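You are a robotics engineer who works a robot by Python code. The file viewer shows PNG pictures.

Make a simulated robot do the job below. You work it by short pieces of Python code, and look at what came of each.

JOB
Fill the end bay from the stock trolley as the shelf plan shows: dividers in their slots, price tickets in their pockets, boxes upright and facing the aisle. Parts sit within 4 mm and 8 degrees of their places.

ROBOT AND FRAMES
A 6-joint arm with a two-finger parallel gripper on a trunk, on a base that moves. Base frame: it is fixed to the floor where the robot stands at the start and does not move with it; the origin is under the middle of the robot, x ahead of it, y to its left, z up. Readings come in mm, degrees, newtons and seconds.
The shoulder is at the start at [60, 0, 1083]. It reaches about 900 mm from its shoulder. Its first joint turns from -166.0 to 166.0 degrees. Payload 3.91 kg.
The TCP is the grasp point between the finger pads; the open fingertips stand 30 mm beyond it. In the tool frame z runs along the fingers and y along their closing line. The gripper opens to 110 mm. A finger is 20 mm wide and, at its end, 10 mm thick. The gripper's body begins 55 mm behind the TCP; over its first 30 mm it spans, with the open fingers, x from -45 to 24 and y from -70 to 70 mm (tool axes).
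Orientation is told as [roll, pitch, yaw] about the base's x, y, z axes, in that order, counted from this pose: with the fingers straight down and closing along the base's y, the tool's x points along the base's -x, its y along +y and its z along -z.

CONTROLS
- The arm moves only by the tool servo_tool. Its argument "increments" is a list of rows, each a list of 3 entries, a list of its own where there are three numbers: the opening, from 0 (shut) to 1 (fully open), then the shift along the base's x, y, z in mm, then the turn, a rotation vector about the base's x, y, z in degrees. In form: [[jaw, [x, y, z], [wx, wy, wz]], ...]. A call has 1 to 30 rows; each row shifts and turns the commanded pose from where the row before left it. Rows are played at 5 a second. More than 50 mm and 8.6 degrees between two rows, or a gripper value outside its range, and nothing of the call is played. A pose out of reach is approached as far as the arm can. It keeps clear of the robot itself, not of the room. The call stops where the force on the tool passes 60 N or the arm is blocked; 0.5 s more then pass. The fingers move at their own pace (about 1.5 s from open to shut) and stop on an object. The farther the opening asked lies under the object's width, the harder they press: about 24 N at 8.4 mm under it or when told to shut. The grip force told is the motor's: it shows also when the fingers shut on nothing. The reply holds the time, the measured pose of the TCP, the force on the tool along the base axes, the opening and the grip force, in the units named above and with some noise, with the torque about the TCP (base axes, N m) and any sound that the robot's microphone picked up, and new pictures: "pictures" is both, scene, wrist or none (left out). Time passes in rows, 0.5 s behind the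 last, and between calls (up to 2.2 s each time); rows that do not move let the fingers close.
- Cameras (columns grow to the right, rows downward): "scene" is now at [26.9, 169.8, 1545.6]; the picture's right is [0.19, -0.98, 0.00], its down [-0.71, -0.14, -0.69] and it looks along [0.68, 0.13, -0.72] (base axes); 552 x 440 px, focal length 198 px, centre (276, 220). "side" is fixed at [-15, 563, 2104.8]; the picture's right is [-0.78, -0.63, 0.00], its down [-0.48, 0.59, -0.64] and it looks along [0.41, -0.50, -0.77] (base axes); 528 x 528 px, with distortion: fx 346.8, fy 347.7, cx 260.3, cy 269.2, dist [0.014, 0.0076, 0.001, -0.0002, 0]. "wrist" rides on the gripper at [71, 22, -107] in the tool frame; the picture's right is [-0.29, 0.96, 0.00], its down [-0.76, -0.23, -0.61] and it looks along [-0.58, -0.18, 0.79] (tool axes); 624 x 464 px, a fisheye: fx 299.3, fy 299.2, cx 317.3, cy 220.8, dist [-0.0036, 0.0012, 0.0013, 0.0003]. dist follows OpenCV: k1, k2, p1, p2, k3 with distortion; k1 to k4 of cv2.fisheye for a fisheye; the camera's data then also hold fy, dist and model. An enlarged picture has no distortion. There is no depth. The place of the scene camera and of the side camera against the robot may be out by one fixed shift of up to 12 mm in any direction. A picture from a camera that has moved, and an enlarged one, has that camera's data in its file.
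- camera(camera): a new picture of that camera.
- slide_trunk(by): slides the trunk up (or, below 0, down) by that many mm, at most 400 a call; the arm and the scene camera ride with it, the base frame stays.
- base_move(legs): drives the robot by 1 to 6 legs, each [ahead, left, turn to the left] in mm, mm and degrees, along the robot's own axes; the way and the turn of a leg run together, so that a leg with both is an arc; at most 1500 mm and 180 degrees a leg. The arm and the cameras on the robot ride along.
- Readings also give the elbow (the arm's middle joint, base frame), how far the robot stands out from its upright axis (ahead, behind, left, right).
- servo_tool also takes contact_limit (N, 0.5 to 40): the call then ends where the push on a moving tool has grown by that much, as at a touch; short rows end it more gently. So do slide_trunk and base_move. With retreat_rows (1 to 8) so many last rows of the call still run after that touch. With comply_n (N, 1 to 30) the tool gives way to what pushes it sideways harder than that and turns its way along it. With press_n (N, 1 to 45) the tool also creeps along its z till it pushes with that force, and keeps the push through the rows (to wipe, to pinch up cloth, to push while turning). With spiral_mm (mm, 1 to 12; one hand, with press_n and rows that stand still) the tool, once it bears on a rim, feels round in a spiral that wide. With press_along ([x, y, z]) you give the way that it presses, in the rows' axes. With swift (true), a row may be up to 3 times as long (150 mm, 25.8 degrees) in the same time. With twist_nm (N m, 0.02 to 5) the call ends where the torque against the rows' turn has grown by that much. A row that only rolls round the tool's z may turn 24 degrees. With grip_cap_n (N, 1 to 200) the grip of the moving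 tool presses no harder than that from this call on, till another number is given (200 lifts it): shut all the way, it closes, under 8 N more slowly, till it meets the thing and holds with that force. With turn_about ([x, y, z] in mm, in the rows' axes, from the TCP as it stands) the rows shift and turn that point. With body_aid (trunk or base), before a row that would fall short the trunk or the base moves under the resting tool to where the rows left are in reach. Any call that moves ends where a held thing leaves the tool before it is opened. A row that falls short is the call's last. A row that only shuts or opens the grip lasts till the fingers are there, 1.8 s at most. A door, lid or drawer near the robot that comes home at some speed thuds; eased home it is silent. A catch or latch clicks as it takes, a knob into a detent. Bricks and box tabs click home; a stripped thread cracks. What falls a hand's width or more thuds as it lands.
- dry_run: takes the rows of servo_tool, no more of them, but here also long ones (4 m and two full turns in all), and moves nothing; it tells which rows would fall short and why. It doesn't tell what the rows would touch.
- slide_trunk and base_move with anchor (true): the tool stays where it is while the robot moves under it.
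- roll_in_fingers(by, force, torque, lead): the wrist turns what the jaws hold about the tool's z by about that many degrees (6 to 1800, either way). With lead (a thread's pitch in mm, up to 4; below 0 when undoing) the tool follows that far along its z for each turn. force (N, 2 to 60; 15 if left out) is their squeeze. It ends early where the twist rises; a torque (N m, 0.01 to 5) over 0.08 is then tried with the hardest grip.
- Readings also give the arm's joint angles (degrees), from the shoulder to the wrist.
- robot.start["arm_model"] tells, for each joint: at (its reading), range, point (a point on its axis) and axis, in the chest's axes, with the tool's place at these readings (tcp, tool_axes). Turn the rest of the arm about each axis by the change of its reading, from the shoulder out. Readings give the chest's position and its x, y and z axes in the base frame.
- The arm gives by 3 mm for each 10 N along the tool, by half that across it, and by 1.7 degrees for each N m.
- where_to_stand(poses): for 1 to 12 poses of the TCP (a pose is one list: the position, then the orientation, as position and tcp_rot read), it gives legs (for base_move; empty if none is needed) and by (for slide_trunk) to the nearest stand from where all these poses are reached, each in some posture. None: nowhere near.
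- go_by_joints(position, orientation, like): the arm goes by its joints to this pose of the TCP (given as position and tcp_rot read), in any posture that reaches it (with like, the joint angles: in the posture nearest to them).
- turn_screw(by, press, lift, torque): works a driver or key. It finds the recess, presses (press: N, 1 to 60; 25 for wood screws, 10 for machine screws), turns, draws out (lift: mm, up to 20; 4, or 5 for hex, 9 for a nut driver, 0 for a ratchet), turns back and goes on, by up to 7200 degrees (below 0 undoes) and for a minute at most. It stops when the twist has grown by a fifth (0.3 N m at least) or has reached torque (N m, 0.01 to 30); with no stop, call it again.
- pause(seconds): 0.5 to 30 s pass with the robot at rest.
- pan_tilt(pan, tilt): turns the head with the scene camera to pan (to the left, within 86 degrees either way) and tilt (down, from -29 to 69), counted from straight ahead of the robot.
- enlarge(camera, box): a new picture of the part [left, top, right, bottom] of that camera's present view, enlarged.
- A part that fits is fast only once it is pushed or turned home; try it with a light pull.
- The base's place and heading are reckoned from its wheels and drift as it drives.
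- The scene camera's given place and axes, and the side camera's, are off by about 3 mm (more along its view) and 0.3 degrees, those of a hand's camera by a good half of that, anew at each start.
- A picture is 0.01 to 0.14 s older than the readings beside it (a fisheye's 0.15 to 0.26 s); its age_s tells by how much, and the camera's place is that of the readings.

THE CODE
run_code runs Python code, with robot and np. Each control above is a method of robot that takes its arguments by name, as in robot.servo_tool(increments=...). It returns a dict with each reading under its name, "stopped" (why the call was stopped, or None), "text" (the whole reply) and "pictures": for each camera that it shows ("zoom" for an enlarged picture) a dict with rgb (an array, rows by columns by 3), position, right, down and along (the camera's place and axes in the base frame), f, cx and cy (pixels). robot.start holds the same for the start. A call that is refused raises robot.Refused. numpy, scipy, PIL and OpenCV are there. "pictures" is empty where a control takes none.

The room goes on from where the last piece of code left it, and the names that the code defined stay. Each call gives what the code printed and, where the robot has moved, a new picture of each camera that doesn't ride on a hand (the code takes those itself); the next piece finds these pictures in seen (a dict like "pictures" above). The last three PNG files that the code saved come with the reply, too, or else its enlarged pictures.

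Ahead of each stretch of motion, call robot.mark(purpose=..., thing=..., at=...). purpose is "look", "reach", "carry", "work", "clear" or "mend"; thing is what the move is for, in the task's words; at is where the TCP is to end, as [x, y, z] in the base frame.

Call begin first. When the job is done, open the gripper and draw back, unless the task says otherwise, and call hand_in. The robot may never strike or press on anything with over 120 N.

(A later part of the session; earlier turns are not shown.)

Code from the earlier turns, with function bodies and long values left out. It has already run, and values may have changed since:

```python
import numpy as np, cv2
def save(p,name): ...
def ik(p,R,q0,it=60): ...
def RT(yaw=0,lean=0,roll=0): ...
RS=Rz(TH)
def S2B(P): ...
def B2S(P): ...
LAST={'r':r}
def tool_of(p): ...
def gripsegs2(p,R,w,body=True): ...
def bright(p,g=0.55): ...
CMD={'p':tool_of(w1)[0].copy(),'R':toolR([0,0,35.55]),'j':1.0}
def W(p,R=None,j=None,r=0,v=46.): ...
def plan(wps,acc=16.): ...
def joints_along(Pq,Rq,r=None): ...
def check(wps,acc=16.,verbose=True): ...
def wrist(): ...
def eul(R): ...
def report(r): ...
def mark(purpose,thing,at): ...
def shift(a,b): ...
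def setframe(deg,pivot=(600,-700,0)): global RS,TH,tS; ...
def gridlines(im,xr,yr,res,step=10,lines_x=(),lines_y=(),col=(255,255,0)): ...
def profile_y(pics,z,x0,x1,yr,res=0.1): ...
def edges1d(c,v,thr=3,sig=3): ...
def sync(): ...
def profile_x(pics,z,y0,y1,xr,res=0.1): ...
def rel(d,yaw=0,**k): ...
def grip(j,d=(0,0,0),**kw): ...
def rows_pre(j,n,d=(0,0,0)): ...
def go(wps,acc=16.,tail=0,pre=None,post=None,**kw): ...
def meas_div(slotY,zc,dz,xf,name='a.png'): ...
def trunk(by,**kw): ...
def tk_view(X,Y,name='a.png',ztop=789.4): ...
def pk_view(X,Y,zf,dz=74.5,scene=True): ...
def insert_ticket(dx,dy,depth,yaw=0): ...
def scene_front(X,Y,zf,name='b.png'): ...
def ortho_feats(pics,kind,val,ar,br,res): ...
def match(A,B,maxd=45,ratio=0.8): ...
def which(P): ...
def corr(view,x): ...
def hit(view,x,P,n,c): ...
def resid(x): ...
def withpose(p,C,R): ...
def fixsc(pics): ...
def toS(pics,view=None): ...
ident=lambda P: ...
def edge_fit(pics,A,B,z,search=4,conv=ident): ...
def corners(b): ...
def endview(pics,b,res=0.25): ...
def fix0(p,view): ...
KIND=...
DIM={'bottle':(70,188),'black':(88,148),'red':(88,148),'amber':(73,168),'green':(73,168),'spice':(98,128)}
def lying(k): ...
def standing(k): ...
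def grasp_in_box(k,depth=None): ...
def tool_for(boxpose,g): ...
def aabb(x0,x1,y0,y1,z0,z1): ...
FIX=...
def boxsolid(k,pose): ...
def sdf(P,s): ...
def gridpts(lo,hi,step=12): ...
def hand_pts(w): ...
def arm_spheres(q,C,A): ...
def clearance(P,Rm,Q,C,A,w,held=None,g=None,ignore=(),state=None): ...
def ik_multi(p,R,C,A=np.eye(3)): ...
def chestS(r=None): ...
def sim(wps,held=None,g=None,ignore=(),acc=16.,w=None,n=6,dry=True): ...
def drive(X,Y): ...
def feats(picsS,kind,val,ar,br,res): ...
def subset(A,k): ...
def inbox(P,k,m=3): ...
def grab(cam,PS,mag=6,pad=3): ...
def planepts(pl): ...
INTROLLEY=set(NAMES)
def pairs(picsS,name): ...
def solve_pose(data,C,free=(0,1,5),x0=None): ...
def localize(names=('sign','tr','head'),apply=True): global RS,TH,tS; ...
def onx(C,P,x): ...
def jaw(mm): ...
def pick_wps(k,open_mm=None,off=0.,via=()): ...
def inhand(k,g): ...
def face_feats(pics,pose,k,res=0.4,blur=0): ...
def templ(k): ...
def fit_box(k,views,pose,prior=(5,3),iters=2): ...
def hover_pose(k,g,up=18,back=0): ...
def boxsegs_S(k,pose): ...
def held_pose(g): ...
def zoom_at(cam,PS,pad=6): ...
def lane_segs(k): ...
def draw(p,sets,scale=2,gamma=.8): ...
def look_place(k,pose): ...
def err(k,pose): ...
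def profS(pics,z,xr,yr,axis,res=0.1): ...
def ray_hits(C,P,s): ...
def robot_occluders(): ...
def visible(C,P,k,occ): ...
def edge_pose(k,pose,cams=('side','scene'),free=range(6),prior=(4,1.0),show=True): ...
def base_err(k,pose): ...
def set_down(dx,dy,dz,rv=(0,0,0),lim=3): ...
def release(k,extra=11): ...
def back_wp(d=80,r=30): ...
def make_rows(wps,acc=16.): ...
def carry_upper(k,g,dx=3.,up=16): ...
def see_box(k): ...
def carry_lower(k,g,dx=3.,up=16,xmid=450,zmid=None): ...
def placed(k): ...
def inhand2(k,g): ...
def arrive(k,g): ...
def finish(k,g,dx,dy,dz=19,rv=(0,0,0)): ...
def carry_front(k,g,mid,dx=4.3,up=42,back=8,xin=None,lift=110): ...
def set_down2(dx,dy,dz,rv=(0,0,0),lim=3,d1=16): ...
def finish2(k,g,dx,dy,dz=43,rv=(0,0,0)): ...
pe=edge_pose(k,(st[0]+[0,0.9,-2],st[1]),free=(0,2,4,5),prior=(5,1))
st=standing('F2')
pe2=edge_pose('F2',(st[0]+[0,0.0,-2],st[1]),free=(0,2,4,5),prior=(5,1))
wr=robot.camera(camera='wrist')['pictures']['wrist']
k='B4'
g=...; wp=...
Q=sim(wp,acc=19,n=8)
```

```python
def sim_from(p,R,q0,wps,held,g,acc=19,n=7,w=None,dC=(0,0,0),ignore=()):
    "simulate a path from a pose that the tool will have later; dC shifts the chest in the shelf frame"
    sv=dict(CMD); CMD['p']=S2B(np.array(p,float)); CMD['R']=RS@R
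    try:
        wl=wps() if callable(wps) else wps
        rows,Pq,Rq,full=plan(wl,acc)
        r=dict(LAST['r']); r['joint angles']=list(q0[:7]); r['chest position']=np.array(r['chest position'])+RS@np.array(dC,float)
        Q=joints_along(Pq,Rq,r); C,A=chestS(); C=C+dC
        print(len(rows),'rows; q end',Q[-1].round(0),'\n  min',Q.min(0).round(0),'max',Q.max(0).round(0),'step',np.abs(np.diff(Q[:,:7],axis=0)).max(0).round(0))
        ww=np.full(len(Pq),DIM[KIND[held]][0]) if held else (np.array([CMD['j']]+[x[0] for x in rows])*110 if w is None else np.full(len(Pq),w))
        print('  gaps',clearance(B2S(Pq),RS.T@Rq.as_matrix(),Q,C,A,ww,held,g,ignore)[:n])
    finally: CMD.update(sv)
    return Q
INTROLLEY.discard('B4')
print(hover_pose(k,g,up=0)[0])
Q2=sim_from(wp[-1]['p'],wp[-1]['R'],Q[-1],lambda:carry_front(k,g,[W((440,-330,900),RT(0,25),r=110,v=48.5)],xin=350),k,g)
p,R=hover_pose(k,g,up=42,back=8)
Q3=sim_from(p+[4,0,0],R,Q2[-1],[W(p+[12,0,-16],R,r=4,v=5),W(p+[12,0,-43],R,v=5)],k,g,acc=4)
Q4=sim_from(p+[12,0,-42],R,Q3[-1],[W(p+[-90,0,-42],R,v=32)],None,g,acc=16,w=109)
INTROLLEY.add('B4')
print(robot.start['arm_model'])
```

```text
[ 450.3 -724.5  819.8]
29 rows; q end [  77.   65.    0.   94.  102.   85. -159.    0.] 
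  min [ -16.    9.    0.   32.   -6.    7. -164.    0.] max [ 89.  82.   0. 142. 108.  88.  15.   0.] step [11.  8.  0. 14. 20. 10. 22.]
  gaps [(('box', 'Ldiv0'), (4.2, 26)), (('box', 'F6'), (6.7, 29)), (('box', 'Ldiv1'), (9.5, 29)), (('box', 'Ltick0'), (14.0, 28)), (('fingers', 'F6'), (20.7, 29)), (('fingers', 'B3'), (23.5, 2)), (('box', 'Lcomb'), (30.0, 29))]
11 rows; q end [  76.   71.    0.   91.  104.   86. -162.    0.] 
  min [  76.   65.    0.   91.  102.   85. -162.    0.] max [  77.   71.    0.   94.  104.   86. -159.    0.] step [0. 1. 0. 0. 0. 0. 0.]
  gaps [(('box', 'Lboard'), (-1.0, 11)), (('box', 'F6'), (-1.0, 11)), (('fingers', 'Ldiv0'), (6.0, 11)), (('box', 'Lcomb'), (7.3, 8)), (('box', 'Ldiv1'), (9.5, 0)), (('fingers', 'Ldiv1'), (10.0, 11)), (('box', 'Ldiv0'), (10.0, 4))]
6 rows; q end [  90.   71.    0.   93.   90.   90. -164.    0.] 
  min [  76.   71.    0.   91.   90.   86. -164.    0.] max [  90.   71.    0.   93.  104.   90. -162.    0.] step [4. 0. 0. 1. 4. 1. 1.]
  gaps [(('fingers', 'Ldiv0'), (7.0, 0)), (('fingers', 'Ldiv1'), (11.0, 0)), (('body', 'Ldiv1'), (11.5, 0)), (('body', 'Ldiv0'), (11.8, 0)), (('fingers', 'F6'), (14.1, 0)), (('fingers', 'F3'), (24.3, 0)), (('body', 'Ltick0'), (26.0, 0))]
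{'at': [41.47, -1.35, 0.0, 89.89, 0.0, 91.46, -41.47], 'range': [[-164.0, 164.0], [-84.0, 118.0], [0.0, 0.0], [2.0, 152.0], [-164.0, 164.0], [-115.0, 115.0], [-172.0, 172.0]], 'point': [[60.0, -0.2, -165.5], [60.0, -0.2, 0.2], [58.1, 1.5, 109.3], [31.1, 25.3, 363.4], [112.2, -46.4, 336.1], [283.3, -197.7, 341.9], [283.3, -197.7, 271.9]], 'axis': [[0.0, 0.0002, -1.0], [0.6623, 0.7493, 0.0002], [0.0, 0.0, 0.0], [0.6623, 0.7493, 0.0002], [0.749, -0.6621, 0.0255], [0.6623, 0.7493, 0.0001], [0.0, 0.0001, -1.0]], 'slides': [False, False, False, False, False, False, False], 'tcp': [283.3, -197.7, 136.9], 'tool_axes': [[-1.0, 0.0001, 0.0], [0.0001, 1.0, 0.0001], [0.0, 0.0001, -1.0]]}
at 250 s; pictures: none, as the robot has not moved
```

```python
mark('reach','Spice Jars box',wp[-1]['p'])
r=go(wp,acc=19)
assert not r['stopped']
pt,Rt=tool_of(wrist()); print('tcp in box axes',lying(k)[1].T@(B2S(pt)-lying(k)[0]))
r=grip(0)
g=inhand2(k,g); INTROLLEY.discard(k)
def carry_front(k,g,mid,dx=4.0,up=42,back=7,xin=None,lift=110,zin=45):
    p0=B2S(CMD['p']); R0=RS.T@CMD['R']; ph,Rh=hover_pose(k,g,up=up,back=back); ph=ph+[dx,0,0]
    return [W(p0+[0,0,lift],R0,r=45,v=42)]+mid+[W((xin or ph[0]-95,ph[1]+2,ph[2]+zin),Rh,r=45,v=48.5),W(ph,Rh,v=36)]
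wp=carry_front(k,g,[W((450,-330,920),RT(0,25),r=110,v=48.5)],xin=365)
Q=sim(wp,held=k,g=g,acc=19)
```

```text
t 256.0 cmd [ 777.64 -153.62  719.2 ] cam-based [ 776.35 -151.85  719.74] [-0.22  0.04  0.15] read [ 777.05 -150.75  720.1 ] F(S) [0.17 0.24 0.  ] T [0.04 0.01 0.  ] grip 110.0 0.1 chest z 1004.2 {}
tcp in box axes [ 14.21   0.26 -27.46]
t 257.0 cmd [ 777.64 -153.62  719.2 ] cam-based [ 777.63 -152.46  719.65] [-0.25  0.04 -0.  ] read [ 777.71 -151.72  719.4 ] F(S) [-0.96  1.06 -0.2 ] T [-0.06 -0.1   0.01] grip 98.1 23.7 chest z 1004.1 {'mean force': [-0.48, -0.14, 0.2]}
in hand: matches [132] err 0.23 grasp point in box [ 15.3    0.18 -25.8 ] (planned [ 18.   0. -28.] ) turn [-0.    0.   -0.01]
28 rows; q end [  77.   65.    0.   94.  102.   86. -160.    0.] 
  min [ -15.    6.    0.   32.   -5.   10. -160.    0.] max [ 87.  81.   0. 139. 102.  88.  15.   0.] step [11.  9.  0. 13. 18. 11. 21.]
  gaps [(('box', 'F6'), (6.0, 28)), (('box', 'Ldiv0'), (9.2, 26)), (('box', 'Ldiv1'), (9.5, 28)), (('box', 'Ltick0'), (16.2, 27)), (('fingers', 'F6'), (22.2, 28)), (('box', 'Lcomb'), (30.0, 28))]
   every row is in reach
at 257 s; pictures: scene, side, face.png
```

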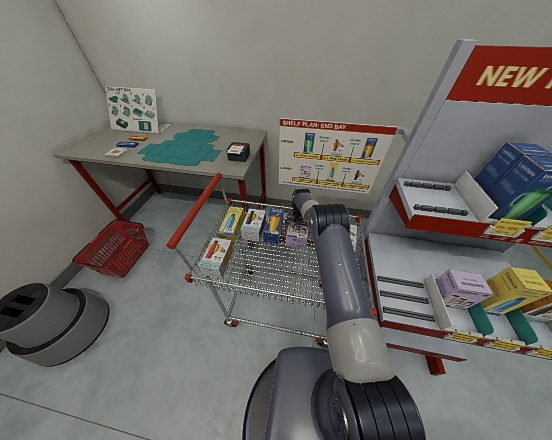

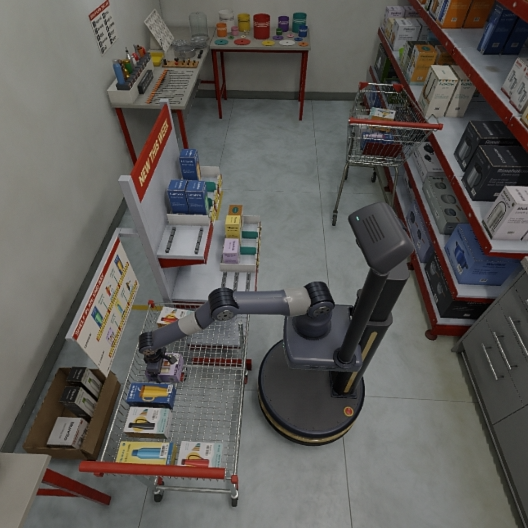

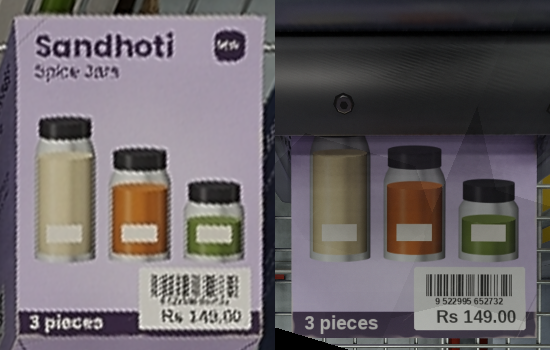

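```python
def arrive(k,g):
    pose=held_pose(g); e0=base_err(k,pose); print('arm-based',e0)
    pe=edge_pose(k,(pose[0]-[4.0,0,4.5],pose[1]),free=(0,2,4,5),prior=(3,.5)); e1=base_err(k,pe); print('edges',e1)
    return e0,e1
mark('carry','Spice Jars box',hover_pose(k,g,up=0)[0])
r=go(wp,tail=1,acc=19)
assert not r['stopped']
e0,e1=arrive(k,g)
```

```text
t 263.6 cmd [ 445.1 -724.5  859.1] cam-based [ 444.81 -724.75  860.11] [-33.39 -89.71  33.26] read [ 444.98 -724.91  859.8 ] F(S) [-0.74 -0.7  -2.8 ] T [0.05 0.02 0.02] grip 98.1 23.8 chest z 1003.4 {}
arm-based (array([-3.63, -0.49, 42.96]), array([-0.16,  0.24, -0.13]))
edge fit: points [329, 277] shift [-0.02  0.    2.28  0.    0.25  0.63]
edges (array([-7.93, -0.5 , 40.75]), array([-0.16,  0.5 ,  0.5 ]))
at 264 s; pictures: scene, side, fit.png
```

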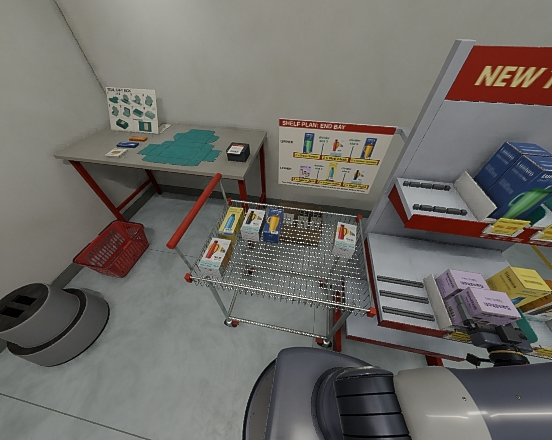

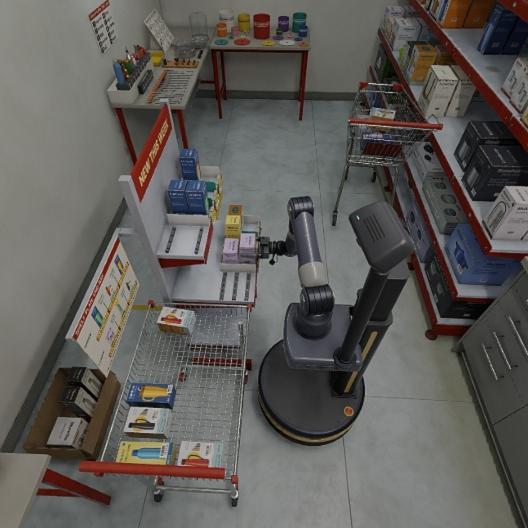

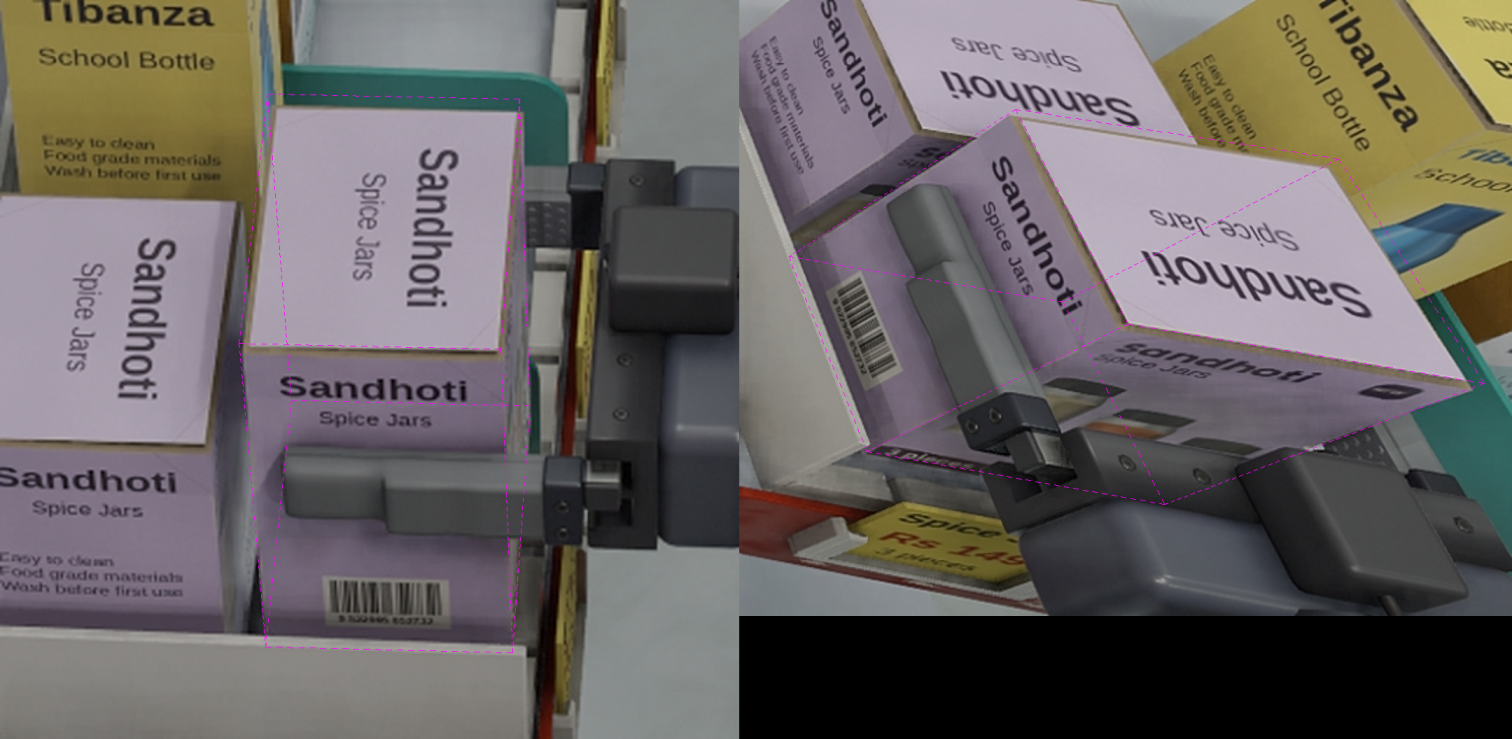

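```python
def finish2(k,g,dx,dy,dz=44,rv=(0,0,0)):
    r=set_down2(dx,dy,dz,rv=rv)
    pose=held_pose(g); e0=base_err(k,pose); print('arm-based',e0)
    st=standing(k); pe=edge_pose(k,(st[0]+[0,e0[0][1],-2.5],pose[1]),free=(0,2,4,5),prior=(4,.7)); e1=base_err(k,pe); print('edges',e1)
    ok=bool(r['stopped']) and -3<e0[0][2]<5 and abs(e1[0][0])<1.8 and abs(e0[0][1])<2.6; print('ok',ok); return ok
ok=finish2(k,g,7,0,45)
```

```text
stopped: stopped in row 12: the force on the tool changed by as much as was asked; the commanded pose now lies on the row's line, as far along as the tool got
t 266.4 cmd [ 452.1 -724.5  821.4] cam-based [ 453.31 -724.08  821.4 ] [-41.6  -89.82  41.47] read [ 453.24 -723.68  820.9 ] F(S) [ 0.05  0.58 -2.1 ] T [-0.01  0.01  0.03] grip 98.1 23.5 chest z 1003.3 {}
arm-based (array([5.02, 0.23, 4.27]), array([-0.12,  0.13, -0.13]))
edge fit: points [271, 217] shift [ 0.31  0.   -0.14  0.    0.42  0.81]
edges (array([-0.31,  0.02, -2.73]), array([-0.12,  0.55,  0.68]))
ok True
at 266 s; pictures: scene, side, fit.png
```

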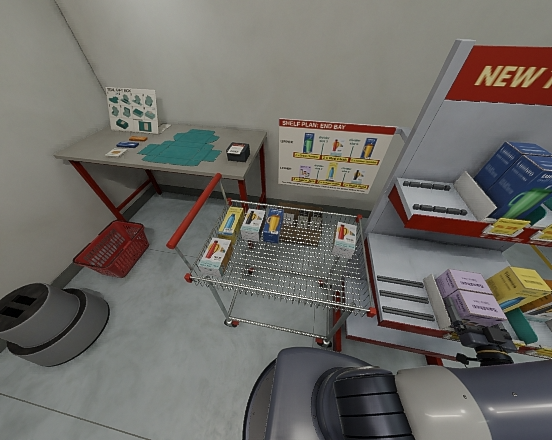

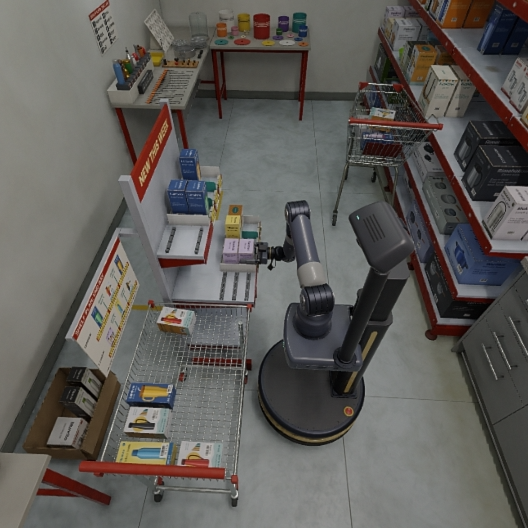

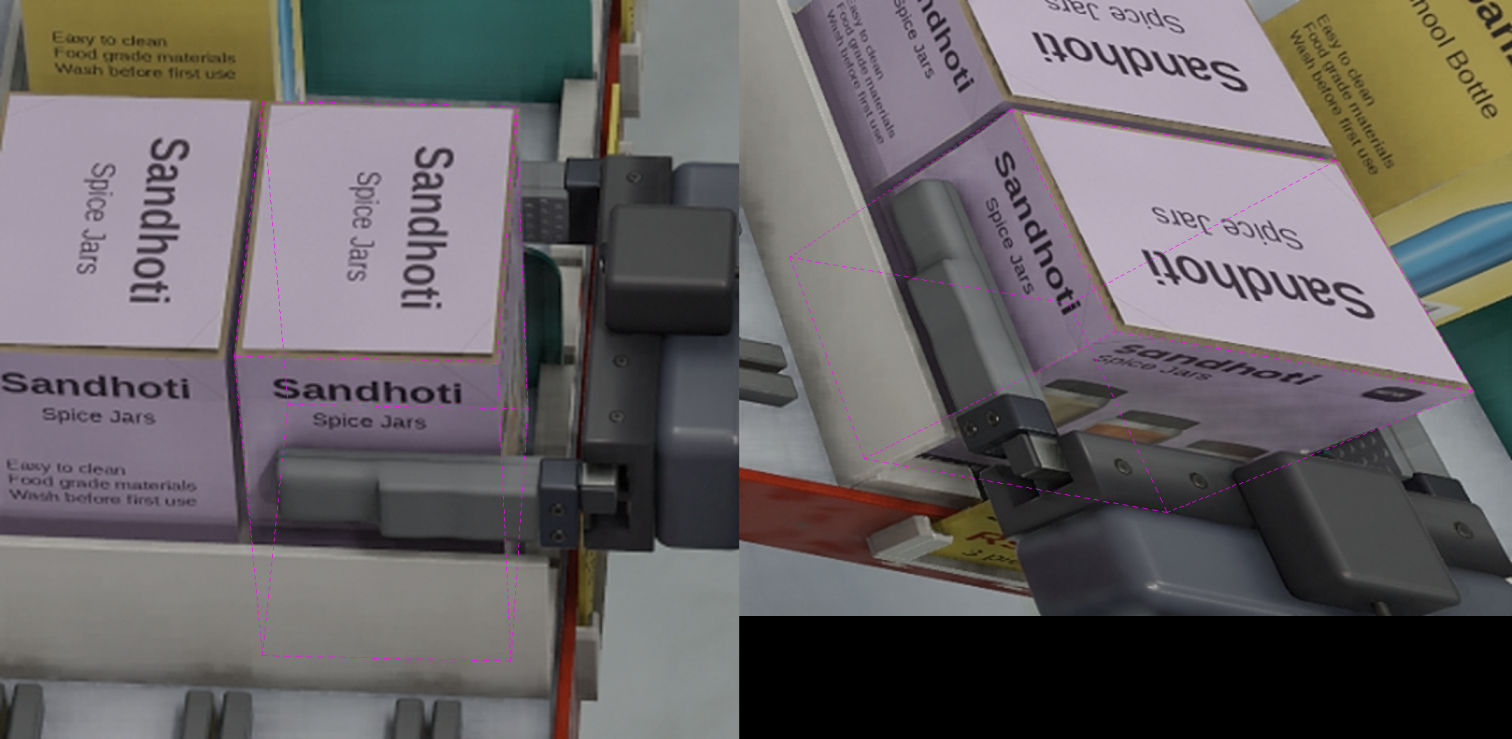

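```python
r=release(k)
C,A=chestS(); print(C)
def reach_tab(k,Ys,dzs=(0,)):
    g=grasp_in_box(k); pp,Rp=tool_for(lying(k),g); ps,Rs=tool_for(standing(k),g)
    print(k,KIND[k],'pick',pp,'place',ps)
    for dz in dzs:
      for Y in Ys:
        Cc=np.array([C[0],Y,C[2]+dz]); out=[]
        for p,R,q0 in((pp,Rp,[-20,60,0,60,0,60,20]),(ps,Rs,[55,45,0,75,100,60,-120])):
            q,e=ik(A.T@(p-Cc),A.T@R,np.array(q0,float)); out.append((q.round(0),round(float(e),1)))
        print('  dz',dz,'Y',Y,out[0][0],out[0][1],'|',out[1][0],out[1][1])
for kk in ['F1','B6','B3','B2','B1']: reach_tab(kk,[-100,-200,-260,-324,-380,-440])
```

```text
t 267.0 cmd [ 452.1 -724.5  821.4] cam-based [ 453.18 -723.77  821.89] [-34.05 -89.84  33.92] read [ 452.56 -723.93  823.1 ] F(S) [-0.34 -0.13  0.7 ] T [0.05 0.   0.  ] grip 109.1 0.0 chest z 1003.5 {'mean force': [-0.16, -0.11, -0.93]}
[  87.94 -326.4  1003.5 ]
F1 red pick [571.28 180.25 723.2 ] place [ 721.4 -845.3 1139.8]
  dz 0 Y -100 [-29.  72.   0.  56.  12.  74.  23.] 0.0 | [ 62.  82.   0. -15.  48.  71. -53.] 152.2
  dz 0 Y -200 [-37.  80.   0.  38.  15.  83.  32.] 0.0 | [ 59.  81.   0. -15.  49.  73. -52.] 77.2
  dz 0 Y -260 [-41.  89.   0.  19.  16.  91.  39.] 0.0 | [ 56.  79.   0. -14.  50.  73. -51.] 33.4
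  dz 0 Y -324 [-45.  95.   0.   4.  17.  97.  45.] 17.9 | [ 53.  64.   0.  15.  54.  63. -62.] 0.0
  dz 0 Y -380 [-48.  95.   0.   4.  17.  95.  47.] 54.0 | [ 50.  52.   0.  37.  58.  55. -70.] 0.0
  dz 0 Y -440 [-51.  95.   0.   3.  17.  94.  50.] 96.0 | [ 46.  43.   0.  52.  61.  48. -74.] 0.0
B6 red pick [ 770.24 -377.86  719.2 ] place [ 650.4 -845.3 1133.8]
  dz 0 Y -100 [ 24.  89.   0.  15.  -0.  75. -17.] 0.0 | [ 68.  88.   0. -15.  81.  63. -70.] 95.2
  dz 0 Y -200 [16. 81.  0. 34. -0. 65. -8.] 0.0 | [ 65.  87.   0. -15.  81.  65. -70.] 18.6
  dz 0 Y -260 [10. 78.  0. 40. -0. 62. -3.] 0.0 | [ 63.  66.   0.  26.  91.  63. -92.] 0.0
  dz 0 Y -324 [ 5. 77.  0. 43. -0. 60.  3.] 0.0 | [  60.   55.    0.   48.   97.   61. -105.] 0.0
  dz 0 Y -380 [-0. 76.  0. 44. -0. 60.  8.] 0.0 | [  57.   47.    0.   63.  102.   59. -113.] 0.0
  dz 0 Y -440 [-6. 77.  0. 43. -0. 61. 13.] 0.0 | [  53.   40.    0.   75.  107.   57. -120.] 0.0
B3 amber pick [790.34 -29.61 719.2 ] place [ 650.4 -965.3 1135.8]
  dz 0 Y -100 [-6. 81.  0. 34. -0. 65.  6.] 0.0 | [ 70.  89.   0. -15.  79.  62. -70.] 194.9
  dz 0 Y -200 [-15.  85.   0.  26.  -0.  70.  15.] 0.0 | [ 68.  88.   0. -15.  80.  63. -70.] 111.4
  dz 0 Y -260 [-20.  90.   0.  14.  -0.  76.  20.] 0.0 | [ 67.  87.   0. -15.  81.  64. -70.] 64.4
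  dz 0 Y -324 [-25.  96.   0.  -0.  -0.  83.  25.] 8.9 | [ 65.  87.   0. -15.  81.  66. -70.] 15.9
  dz 0 Y -380 [-29.  96.   0.  -0.  -0.  83.  29.] 32.1 | [ 63.  66.   0.  26.  91.  63. -92.] 0.0
  dz 0 Y -440 [-33.  96.   0.  -0.  -0.  83.  33.] 60.5 | [  60.   55.    0.   47.   97.   61. -104.] 0.0
B2 black pick [780.92  71.18 719.2 ] place [ 450.3 -964.5  821.8]
  dz 0 Y -100 [-15.  83.   0.  30.  -0.  67.  15.] 0.0 | [ 83. 108.   0. -13.  89.  77. -94.] 167.2
  dz 0 Y -200 [-23.  92.   0.   9.  -0.  79.  23.] 0.0 | [ 82. 115.   0. -24.  89.  74. -91.] 68.5
  dz 0 Y -260 [-28.  96.   0.  -0.  -0.  83.  28.] 16.0 | [  82.  108.    0.   -7.   92.   81. -101.] 30.5
  dz 0 Y -324 [-32.  96.   0.  -0.  -0.  83.  32.] 45.6 | [  81.   94.    0.   24.   94.   82. -118.] 0.0
  dz 0 Y -380 [-36.  96.   0.  -0.  -0.  83.  35.] 74.5 | [  80.   85.    0.   47.   96.   83. -132.] 0.0
  dz 0 Y -440 [-39.  96.   0.   0.  -0.  82.  39.] 108.4 | [  79.   78.    0.   64.   98.   84. -143.] 0.0
B1 bottle pick [750.19 180.45 719.2 ] place [ 450.3 -844.5  833.8]
  dz 0 Y -100 [-25.  85.   0.  26.  -0.  70.  23.] 0.0 | [ 82. 107.   0.  -9.  91.  77. -98.] 54.5
  dz 0 Y -200 [-33.  96.   0.  -0.  -0.  83.  31.] 14.2 | [  81.   93.    0.   23.   94.   82. -117.] 0.0
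  dz 0 Y -260 [-36.  96.   0.   0.  -0.  83.  35.] 45.5 | [  80.   83.    0.   48.   96.   83. -131.] 0.0
  dz 0 Y -324 [-40.  96.   0.  -0.  -0.  82.  38.] 82.2 | [  79.   76.    0.   66.   98.   84. -143.] 0.0
  dz 0 Y -380 [-43.  96.   0.  -0.  -0.  82.  41.] 116.9 | [  78.   72.    0.   79.  100.   84. -152.] 0.0
  dz 0 Y -440 [-46.  95.   0.  -0.  -0.  82.  44.] 156.7 | [  76.   69.    0.   91.  103.   85. -161.] 0.0
at 267 s; pictures: scene, side
```

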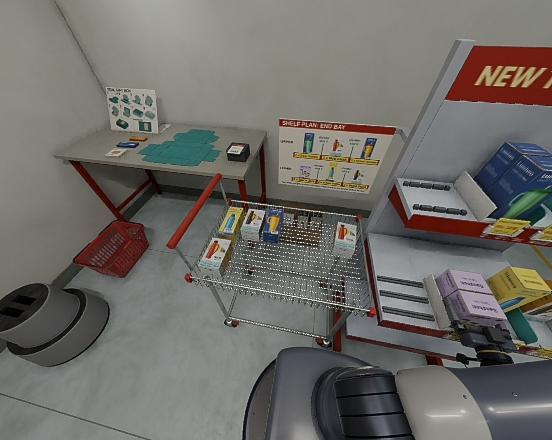

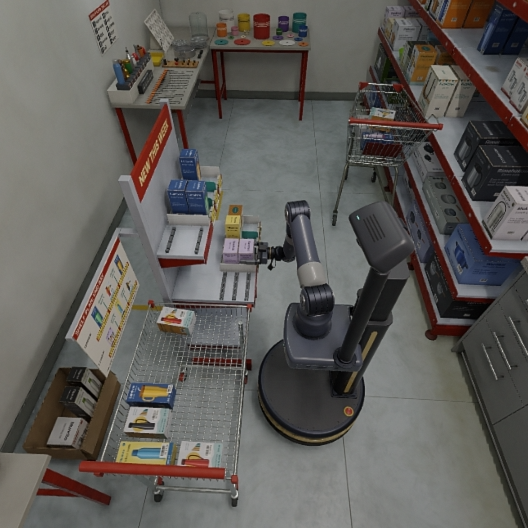

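```python
k='F1'; g=grasp_in_box(k); pp,Rp=tool_for(lying(k),g); print(pp,g[0])
DY=135
hov=pp+[6,-20,75]
wp=[back_wp(95,r=35),W((380,-640,900),RT(0,75),r=70,v=48.5),W((450,-300,920),RT(0,30),r=110,v=48.5),W(hov-[0,DY,0],Rp,j=jaw(98),v=48.5)]
Q=sim(wp,acc=19,n=8)
# clearance during the drive
for d in (45,90,135):
    C,A=chestS(); print(d,clearance((hov-[0,DY-d,0])[None],Rp[None],Q[-1:],C+[0,d,0],A,np.array([98.]),None,g,())[:4])
print([ (n) for n in FIX][:60])
```

```text
[571.28 180.25 723.2 ] [ 18.   0. -24.]
30 rows; q end [-34.  70.   0.  45.  14.  86.  31.   0.] 
  min [ -34.    5.    0.   45.  -21.    3. -164.    0.] max [ 88.  71.   0. 143. 117.  89.  32.   0.] step [12. 10.  0. 13. 25. 11. 27.]
  gaps [(('fingers', 'B4'), (5.5, 1)), (('fingers', 'Ldiv0'), (8.6, 0)), (('fingers', 'Ldiv1'), (12.6, 0)), (('body', 'Ldiv1'), (13.2, 0)), (('body', 'Ldiv0'), (13.5, 0)), (('fingers', 'F6'), (16.2, 0)), (('body', 'B4'), (25.2, 0)), (('fingers', 'F3'), (25.5, 0))]
   every row is in reach
45 [(('fingers', 'F1'), (20.8, 0)), (('fingers', 'B1'), (82.4, 0)), (('body', 'F1'), (91.9, 0)), (('body', 'B1'), (98.8, 0))]
90 [(('fingers', 'F1'), (19.6, 0)), (('fingers', 'rimL'), (64.2, 0)), (('fingers', 'handle'), (72.0, 0)), (('body', 'handle'), (75.9, 0))]
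135 [(('fingers', 'F1'), (19.6, 0)), (('fingers', 'rimL'), (23.4, 0)), (('body', 'handle'), (30.9, 0)), (('fingers', 'handle'), (40.6, 0))]
['panel', 'sign', 'handle', 'post1', 'post2', 'rimL', 'rimR', 'rimF', 'rimB', 'cornerR', 'cornerL', 'bracket1', 'bracket2', 'Uboard', 'Ufascia', 'Ucomb', 'Ubcomb', 'Ulip', 'Udiv0', 'Udiv1', 'Udiv2', 'Udiv3', 'Utick0', 'Utick1', 'Utick2', 'Urails', 'Lboard', 'Lfascia', 'Lcomb', 'Lbcomb', 'Llip', 'Ldiv0', 'Ldiv1', 'Ldiv2', 'Ldiv3', 'Ltick0', 'Ltick1', 'Ltick2', 'Lrails']
at 267 s; pictures: scene, side
```

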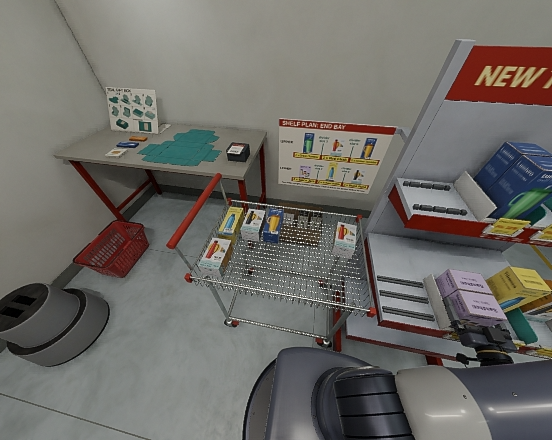

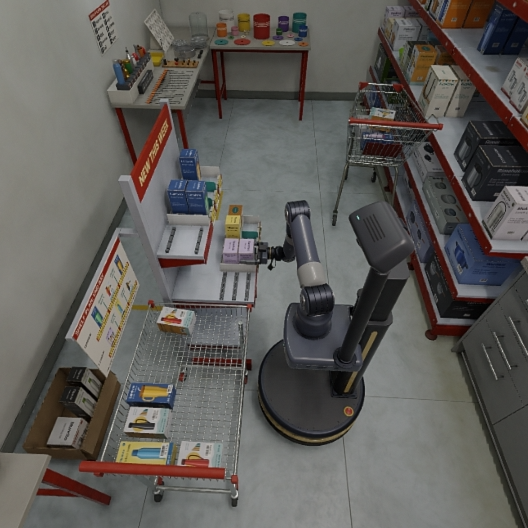

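```python
hov=pp+[8,-75,95]
for via in [((500,-330,950),25),((500,-350,960),20),((480,-380,960),20)]:
    wp=[back_wp(95,r=35),W((385,-640,910),RT(0,72),r=70,v=48.5),W(via[0],RT(0,via[1]),r=130,v=48.5),W(hov-[0,DY,0],Rp,j=jaw(98),v=48.5)]
    Q=sim(wp,acc=19,n=12,dry=False)
```

```text
25 rows; q end [-30.  64.   0.  54.  12.  84.  26.   0.] 
  min [ -30.    6.    0.   54.   -5.   15. -164.    0.] max [ 88.  71.   0. 134. 103.  89.  26.   0.] step [11. 11.  0. 12. 16. 11. 20.]
  gaps [(('fingers', 'B4'), (5.5, 2)), (('fingers', 'Ldiv0'), (8.6, 0)), (('fingers', 'Ldiv1'), (12.6, 0)), (('body', 'Ldiv1'), (13.2, 0)), (('body', 'Ldiv0'), (13.5, 0)), (('fingers', 'F6'), (16.2, 0)), (('body', 'B4'), (25.2, 0)), (('fingers', 'F3'), (25.5, 0)), (('body', 'Ltick0'), (27.7, 0)), (('fingers', 'Ltick1'), (42.0, 0)), (('fingers', 'Ltick0'), (43.1, 0)), (('body', 'Ltick1'), (43.4, 0))]
24 rows; q end [-30.  64.   0.  54.  12.  84.  26.   0.] 
  min [ -30.    6.    0.   54.   -2.   21. -164.    0.] max [ 88.  71.   0. 131. 103.  89.  26.   0.] step [12. 11.  0. 11. 16. 12. 20.]
  gaps [(('fingers', 'B4'), (5.5, 1)), (('fingers', 'Ldiv0'), (8.6, 0)), (('fingers', 'Ldiv1'), (12.6, 0)), (('body', 'Ldiv1'), (13.2, 0)), (('body', 'Ldiv0'), (13.5, 0)), (('fingers', 'F6'), (16.2, 0)), (('body', 'B4'), (25.2, 0)), (('fingers', 'F3'), (25.5, 0)), (('body', 'Ltick0'), (27.7, 0)), (('fingers', 'Ltick1'), (42.0, 0)), (('fingers', 'Ltick0'), (43.1, 0)), (('body', 'Ltick1'), (43.4, 0))]
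24 rows; q end [-30.  64.   0.  54.  12.  84.  26.   0.] 
  min [ -30.    5.    0.   54.   -1.   24. -164.    0.] max [ 88.  71.   0. 130. 103.  89.  26.   0.] step [11. 11.  0. 11. 15. 12. 20.]
  gaps [(('fingers', 'B4'), (5.5, 2)), (('fingers', 'Ldiv0'), (8.6, 0)), (('fingers', 'Ldiv1'), (12.6, 0)), (('body', 'Ldiv1'), (13.2, 0)), (('body', 'Ldiv0'), (13.5, 0)), (('fingers', 'F6'), (16.2, 0)), (('body', 'B4'), (25.2, 0)), (('fingers', 'F3'), (25.5, 0)), (('body', 'Ltick0'), (27.7, 0)), (('fingers', 'Ltick1'), (42.0, 0)), (('fingers', 'Ltick0'), (43.1, 0)), (('body', 'Ltick1'), (43.4, 0))]
at 267 s; pictures: none, as the robot has not moved
```

```python
wp=[back_wp(95,r=35),W((385,-640,910),RT(0,72),r=70,v=48.5),W((500,-350,960),RT(0,20),r=130,v=48.5),W(hov-[0,DY,0],Rp,j=jaw(98),v=48.5)]
Q=sim(wp,acc=19,n=3)
mark('reach','Red Flask box',pp)
r=go(wp,acc=19)
assert not r['stopped']
C,A=chestS(); r=drive(90,C[1]+DY); print(r['stopped'])
pics,data=localize()
pf,pt=see_box(k); print(pt)
```

```text
24 rows; q end [-30.  64.   0.  54.  12.  84.  26.   0.] 
  min [ -30.    6.    0.   54.   -2.   21. -164.    0.] max [ 88.  71.   0. 131. 103.  89.  26.   0.] step [12. 11.  0. 11. 16. 12. 20.]
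  gaps [(('fingers', 'B4'), (5.5, 1)), (('fingers', 'Ldiv0'), (8.6, 0)), (('fingers', 'Ldiv1'), (12.6, 0))]
   every row is in reach
t 272.9 cmd [579.28 -29.75 818.2 ] cam-based [577.98 -30.76 819.61] [-0.11 25.15 -0.42] read [578.48 -28.38 819.3 ] F(S) [0.49 0.51 0.4 ] T [-0.01  0.01  0.  ] grip 97.9 0.1 chest z 1003.6 {}
None
matches {'sign': 782, 'tr': 206, 'head': 0} planar [-0.88  0.24  0.    0.    0.    0.13] 0.08 6dof [-0.98  0.4   0.66 -0.    0.03  0.13] 0.06
base now at [  88.07 -190.88 1004.  ] heading -0.18776656835921096
box in wrist frame: shift [-2.53 -0.22 -1.53] turn [-0.19  0.35  0.13] [121] 0.11
tcp in box axes [ 26.8  -76.31  72.61] turn [ 0.04 -0.3  -0.26]
[577.8  103.98 818.36]
at 275 s; pictures: scene, side, face.png, a.png
```

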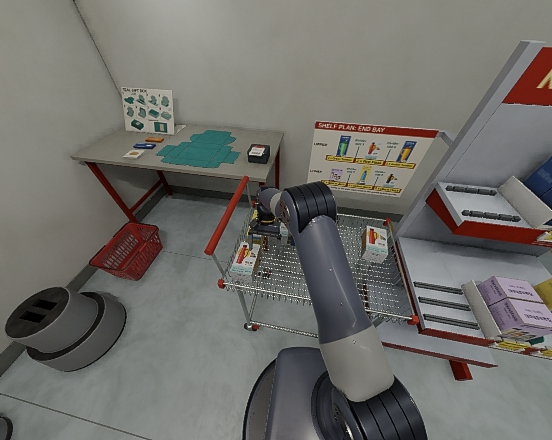

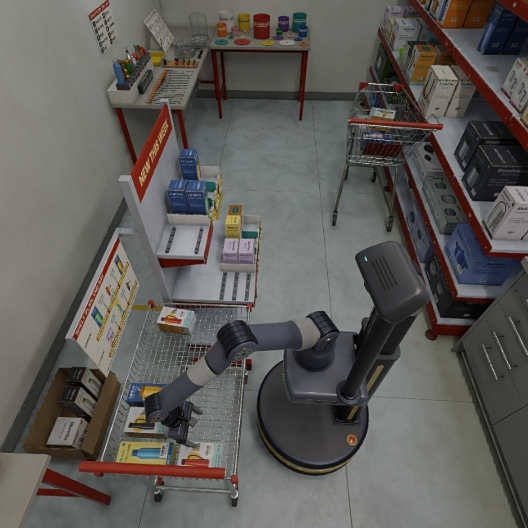

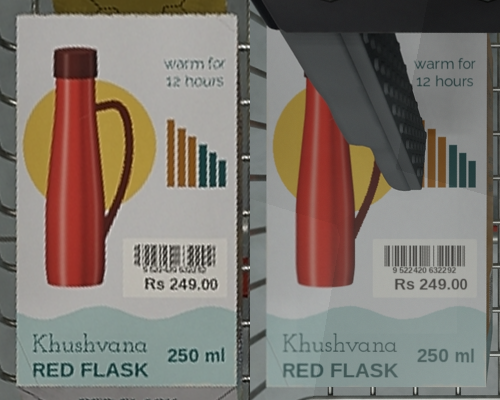

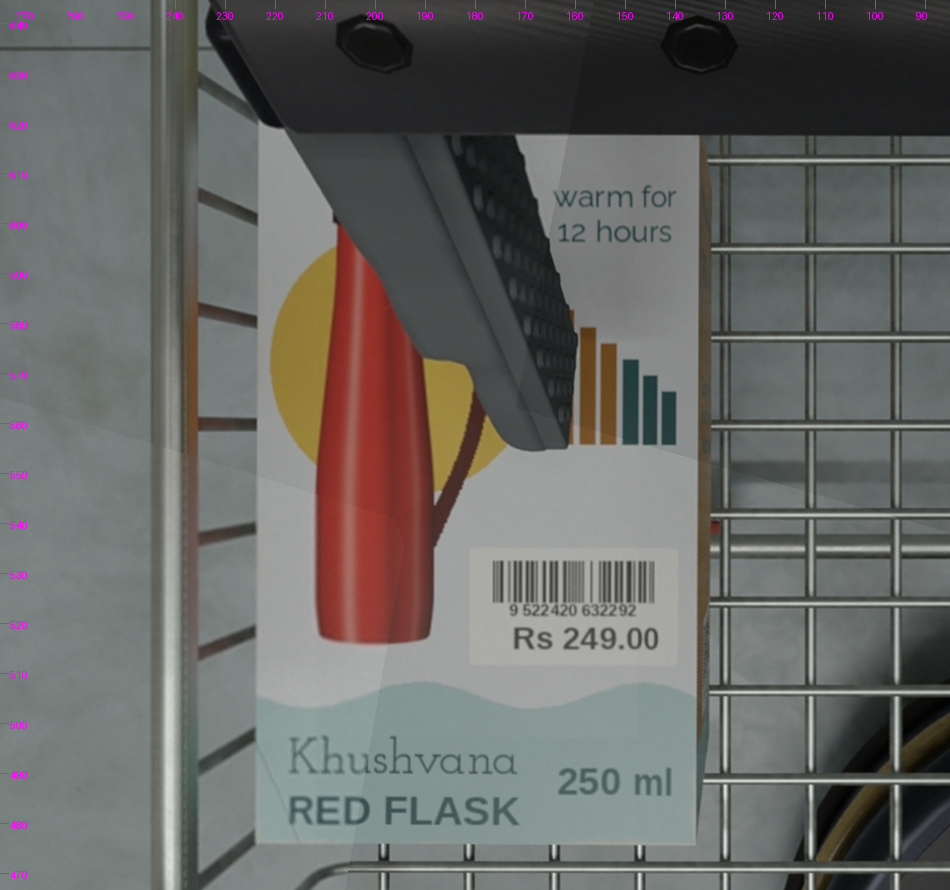

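```python
pre=pf[0]+pf[1]@np.array([18,-3.3,38.]); Rg=pf[1]@grasp_in_box(k)[1]
d=pre-pt; p0=B2S(CMD['p']); print(d,p0-pt)
Rn=Rg@(RS.T@tool_of(wrist())[1]).T@(RS.T@CMD['R'])
wp=[W(p0+d+[0,-8,14],Rn,r=14,v=30),W(p0+d,Rn,v=16)]
Q=sim(wp,n=6,acc=12)
r=go(wp,acc=12,tail=1); assert not r['stopped']
pf,pt=see_box(k); print(pt)
wr=robot.camera(camera='wrist')['pictures']['wrist']
tip=pt+Rg@np.array([0,54,25.]); z=zoom_at('wrist',np.array([tip+[dx,dy,dz] for dx in(-25,25) for dy in(-25,25) for dz in(-15,15)]),pad=5); save(z['rgb'],'b.png')
```

```text
[ -8.83  72.91 -34.79] [0. 0. 0.]
6 rows; q end [-36.  73.   0.  43.  15.  86.  32.   0.] 
  min [-36.  64.   0.  43.  12.  84.  26.   0.] max [-30.  73.   0.  55.  15.  86.  32.   0.] step [2. 2. 0. 3. 1. 1. 2.]
  gaps [(('fingers', 'rimL'), (1.2, 6)), (('fingers', 'F1'), (5.0, 6)), (('body', 'handle'), (17.8, 5)), (('camera', 'handle'), (24.5, 6)), (('arm', 'handle'), (25.8, 6)), (('fingers', 'handle'), (39.5, 4))]
   every row is in reach
t 276.1 cmd [568.97 176.9  783.57] cam-based [568.32 177.02 783.15] [-0.14 25.07 -0.44] read [568.35 178.16 783.3 ] F(S) [ 1.34 -0.71  0.9 ] T [0.06 0.01 0.04] grip 97.9 0.1 chest z 1004.0 {}
box in wrist frame: shift [-3.25 -0.2  -1.87] turn [ 0.2   0.49 -0.02] [120] 0.1
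tcp in box axes [17.98 -2.89 37.98] turn [-0.33 -0.43 -0.1 ]
[568.32 177.02 783.15]
at 276 s; pictures: scene, side, face.png, a.png, b.png
```

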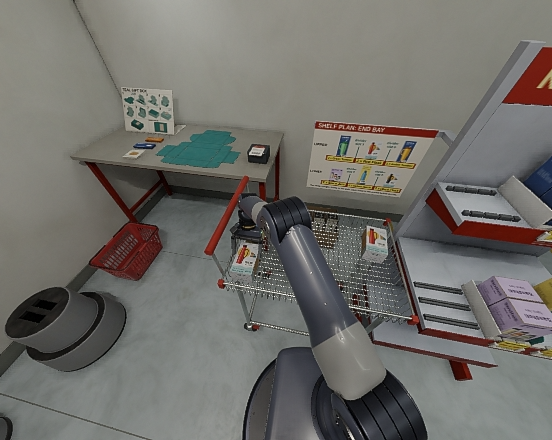

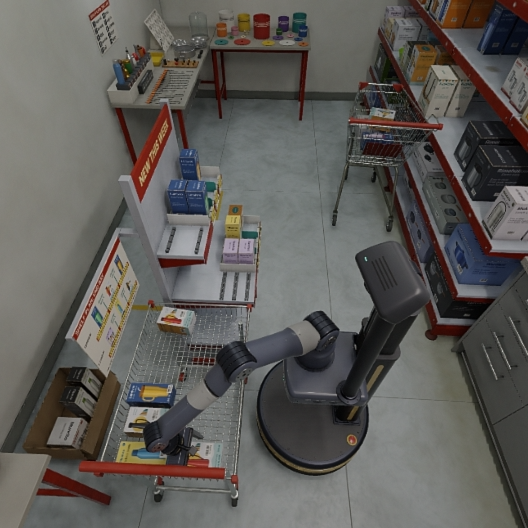

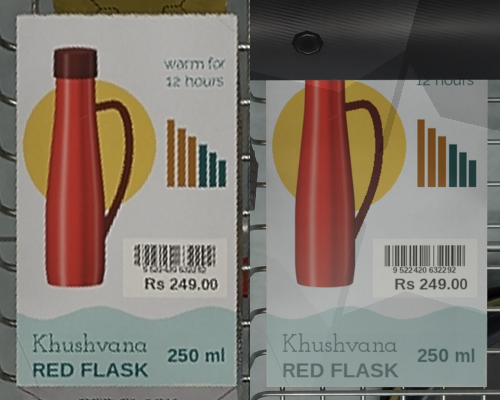

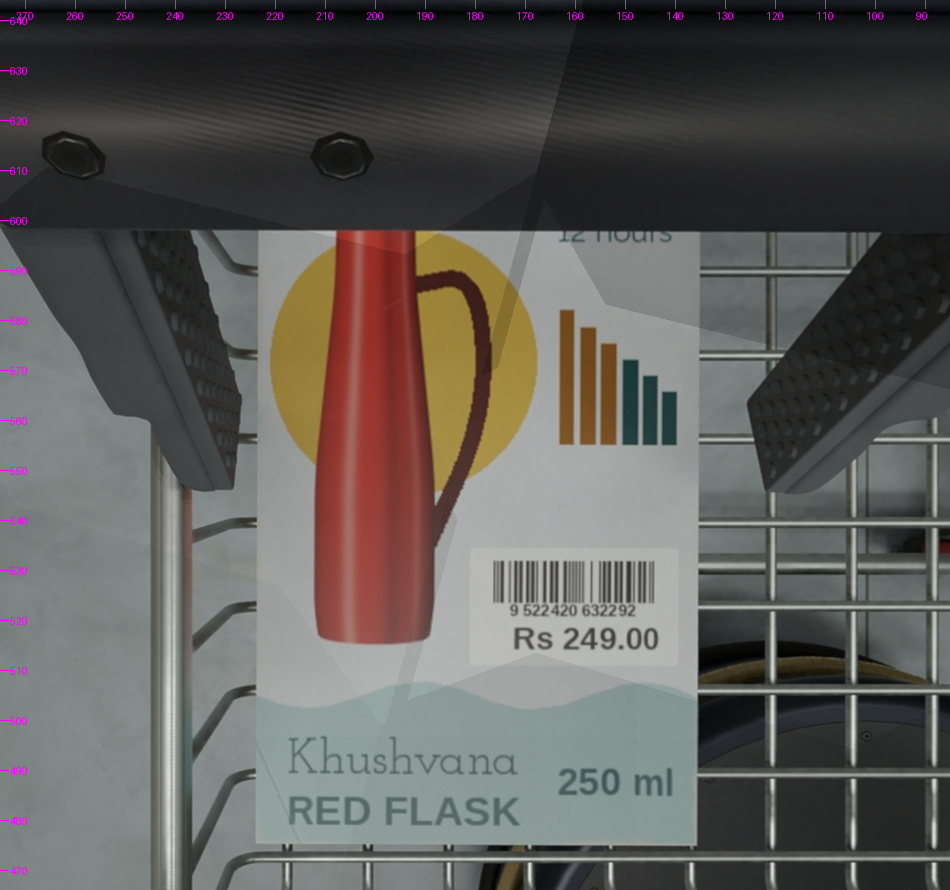

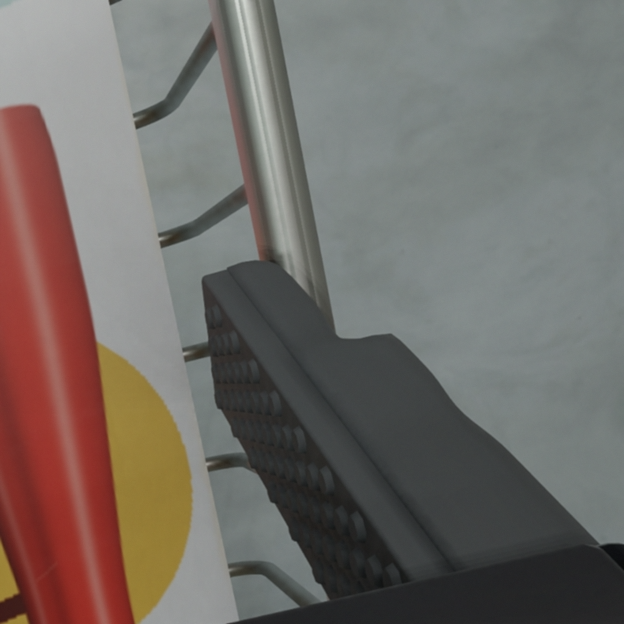

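```python
p0=B2S(CMD['p']); Rn=RS.T@CMD['R']
wp=[W(p0+[0,-0.6,-5],Rn,r=1,v=5),W(p0+[0,-0.6,-16.5],Rn,r=1.5,v=5),W(p0+[0,-10.5,-18.5],Rn,r=2,v=5),W(p0+[0,-9,-62],Rn,v=5)]
rows,Pq,Rq,full=plan(wp,4); print(len(rows)); print((B2S(Pq)-p0).round(1)[:,1:].tolist())
r=go(wp,acc=4,contact_limit=7)
print(r['stopped'])
pf2,pt2=see_box(k)
```

```text
16
[[0.0, 0.0], [-0.2, -1.8], [-0.6, -6.3], [-0.6, -11.0], [-0.7, -15.7], [-4.8, -17.4], [-9.4, -18.4], [-10.4, -22.8], [-10.2, -27.5], [-10.0, -32.2], [-9.9, -36.9], [-9.7, -41.6], [-9.5, -46.3], [-9.4, -51.0], [-9.2, -55.7], [-9.1, -60.2], [-9.0, -62.0]]
t 279.8 cmd [568.97 167.9  721.57] cam-based [569.74 167.95 722.5 ] [-0.05 25.11 -0.34] read [568.42 168.42 722.6 ] F(S) [0.34 0.13 0.1 ] T [-0.01 -0.    0.  ] grip 97.9 0.0 chest z 1004.0 {}
None
box in wrist frame: shift [ -1.98 -10.54  -1.15] turn [ 0.1   0.29 -0.08] [93] 0.13
tcp in box axes [ 18.57  -1.77 -23.45] turn [-0.15 -0.17  0.04]
at 280 s; pictures: scene, side, face.png, a.png
```

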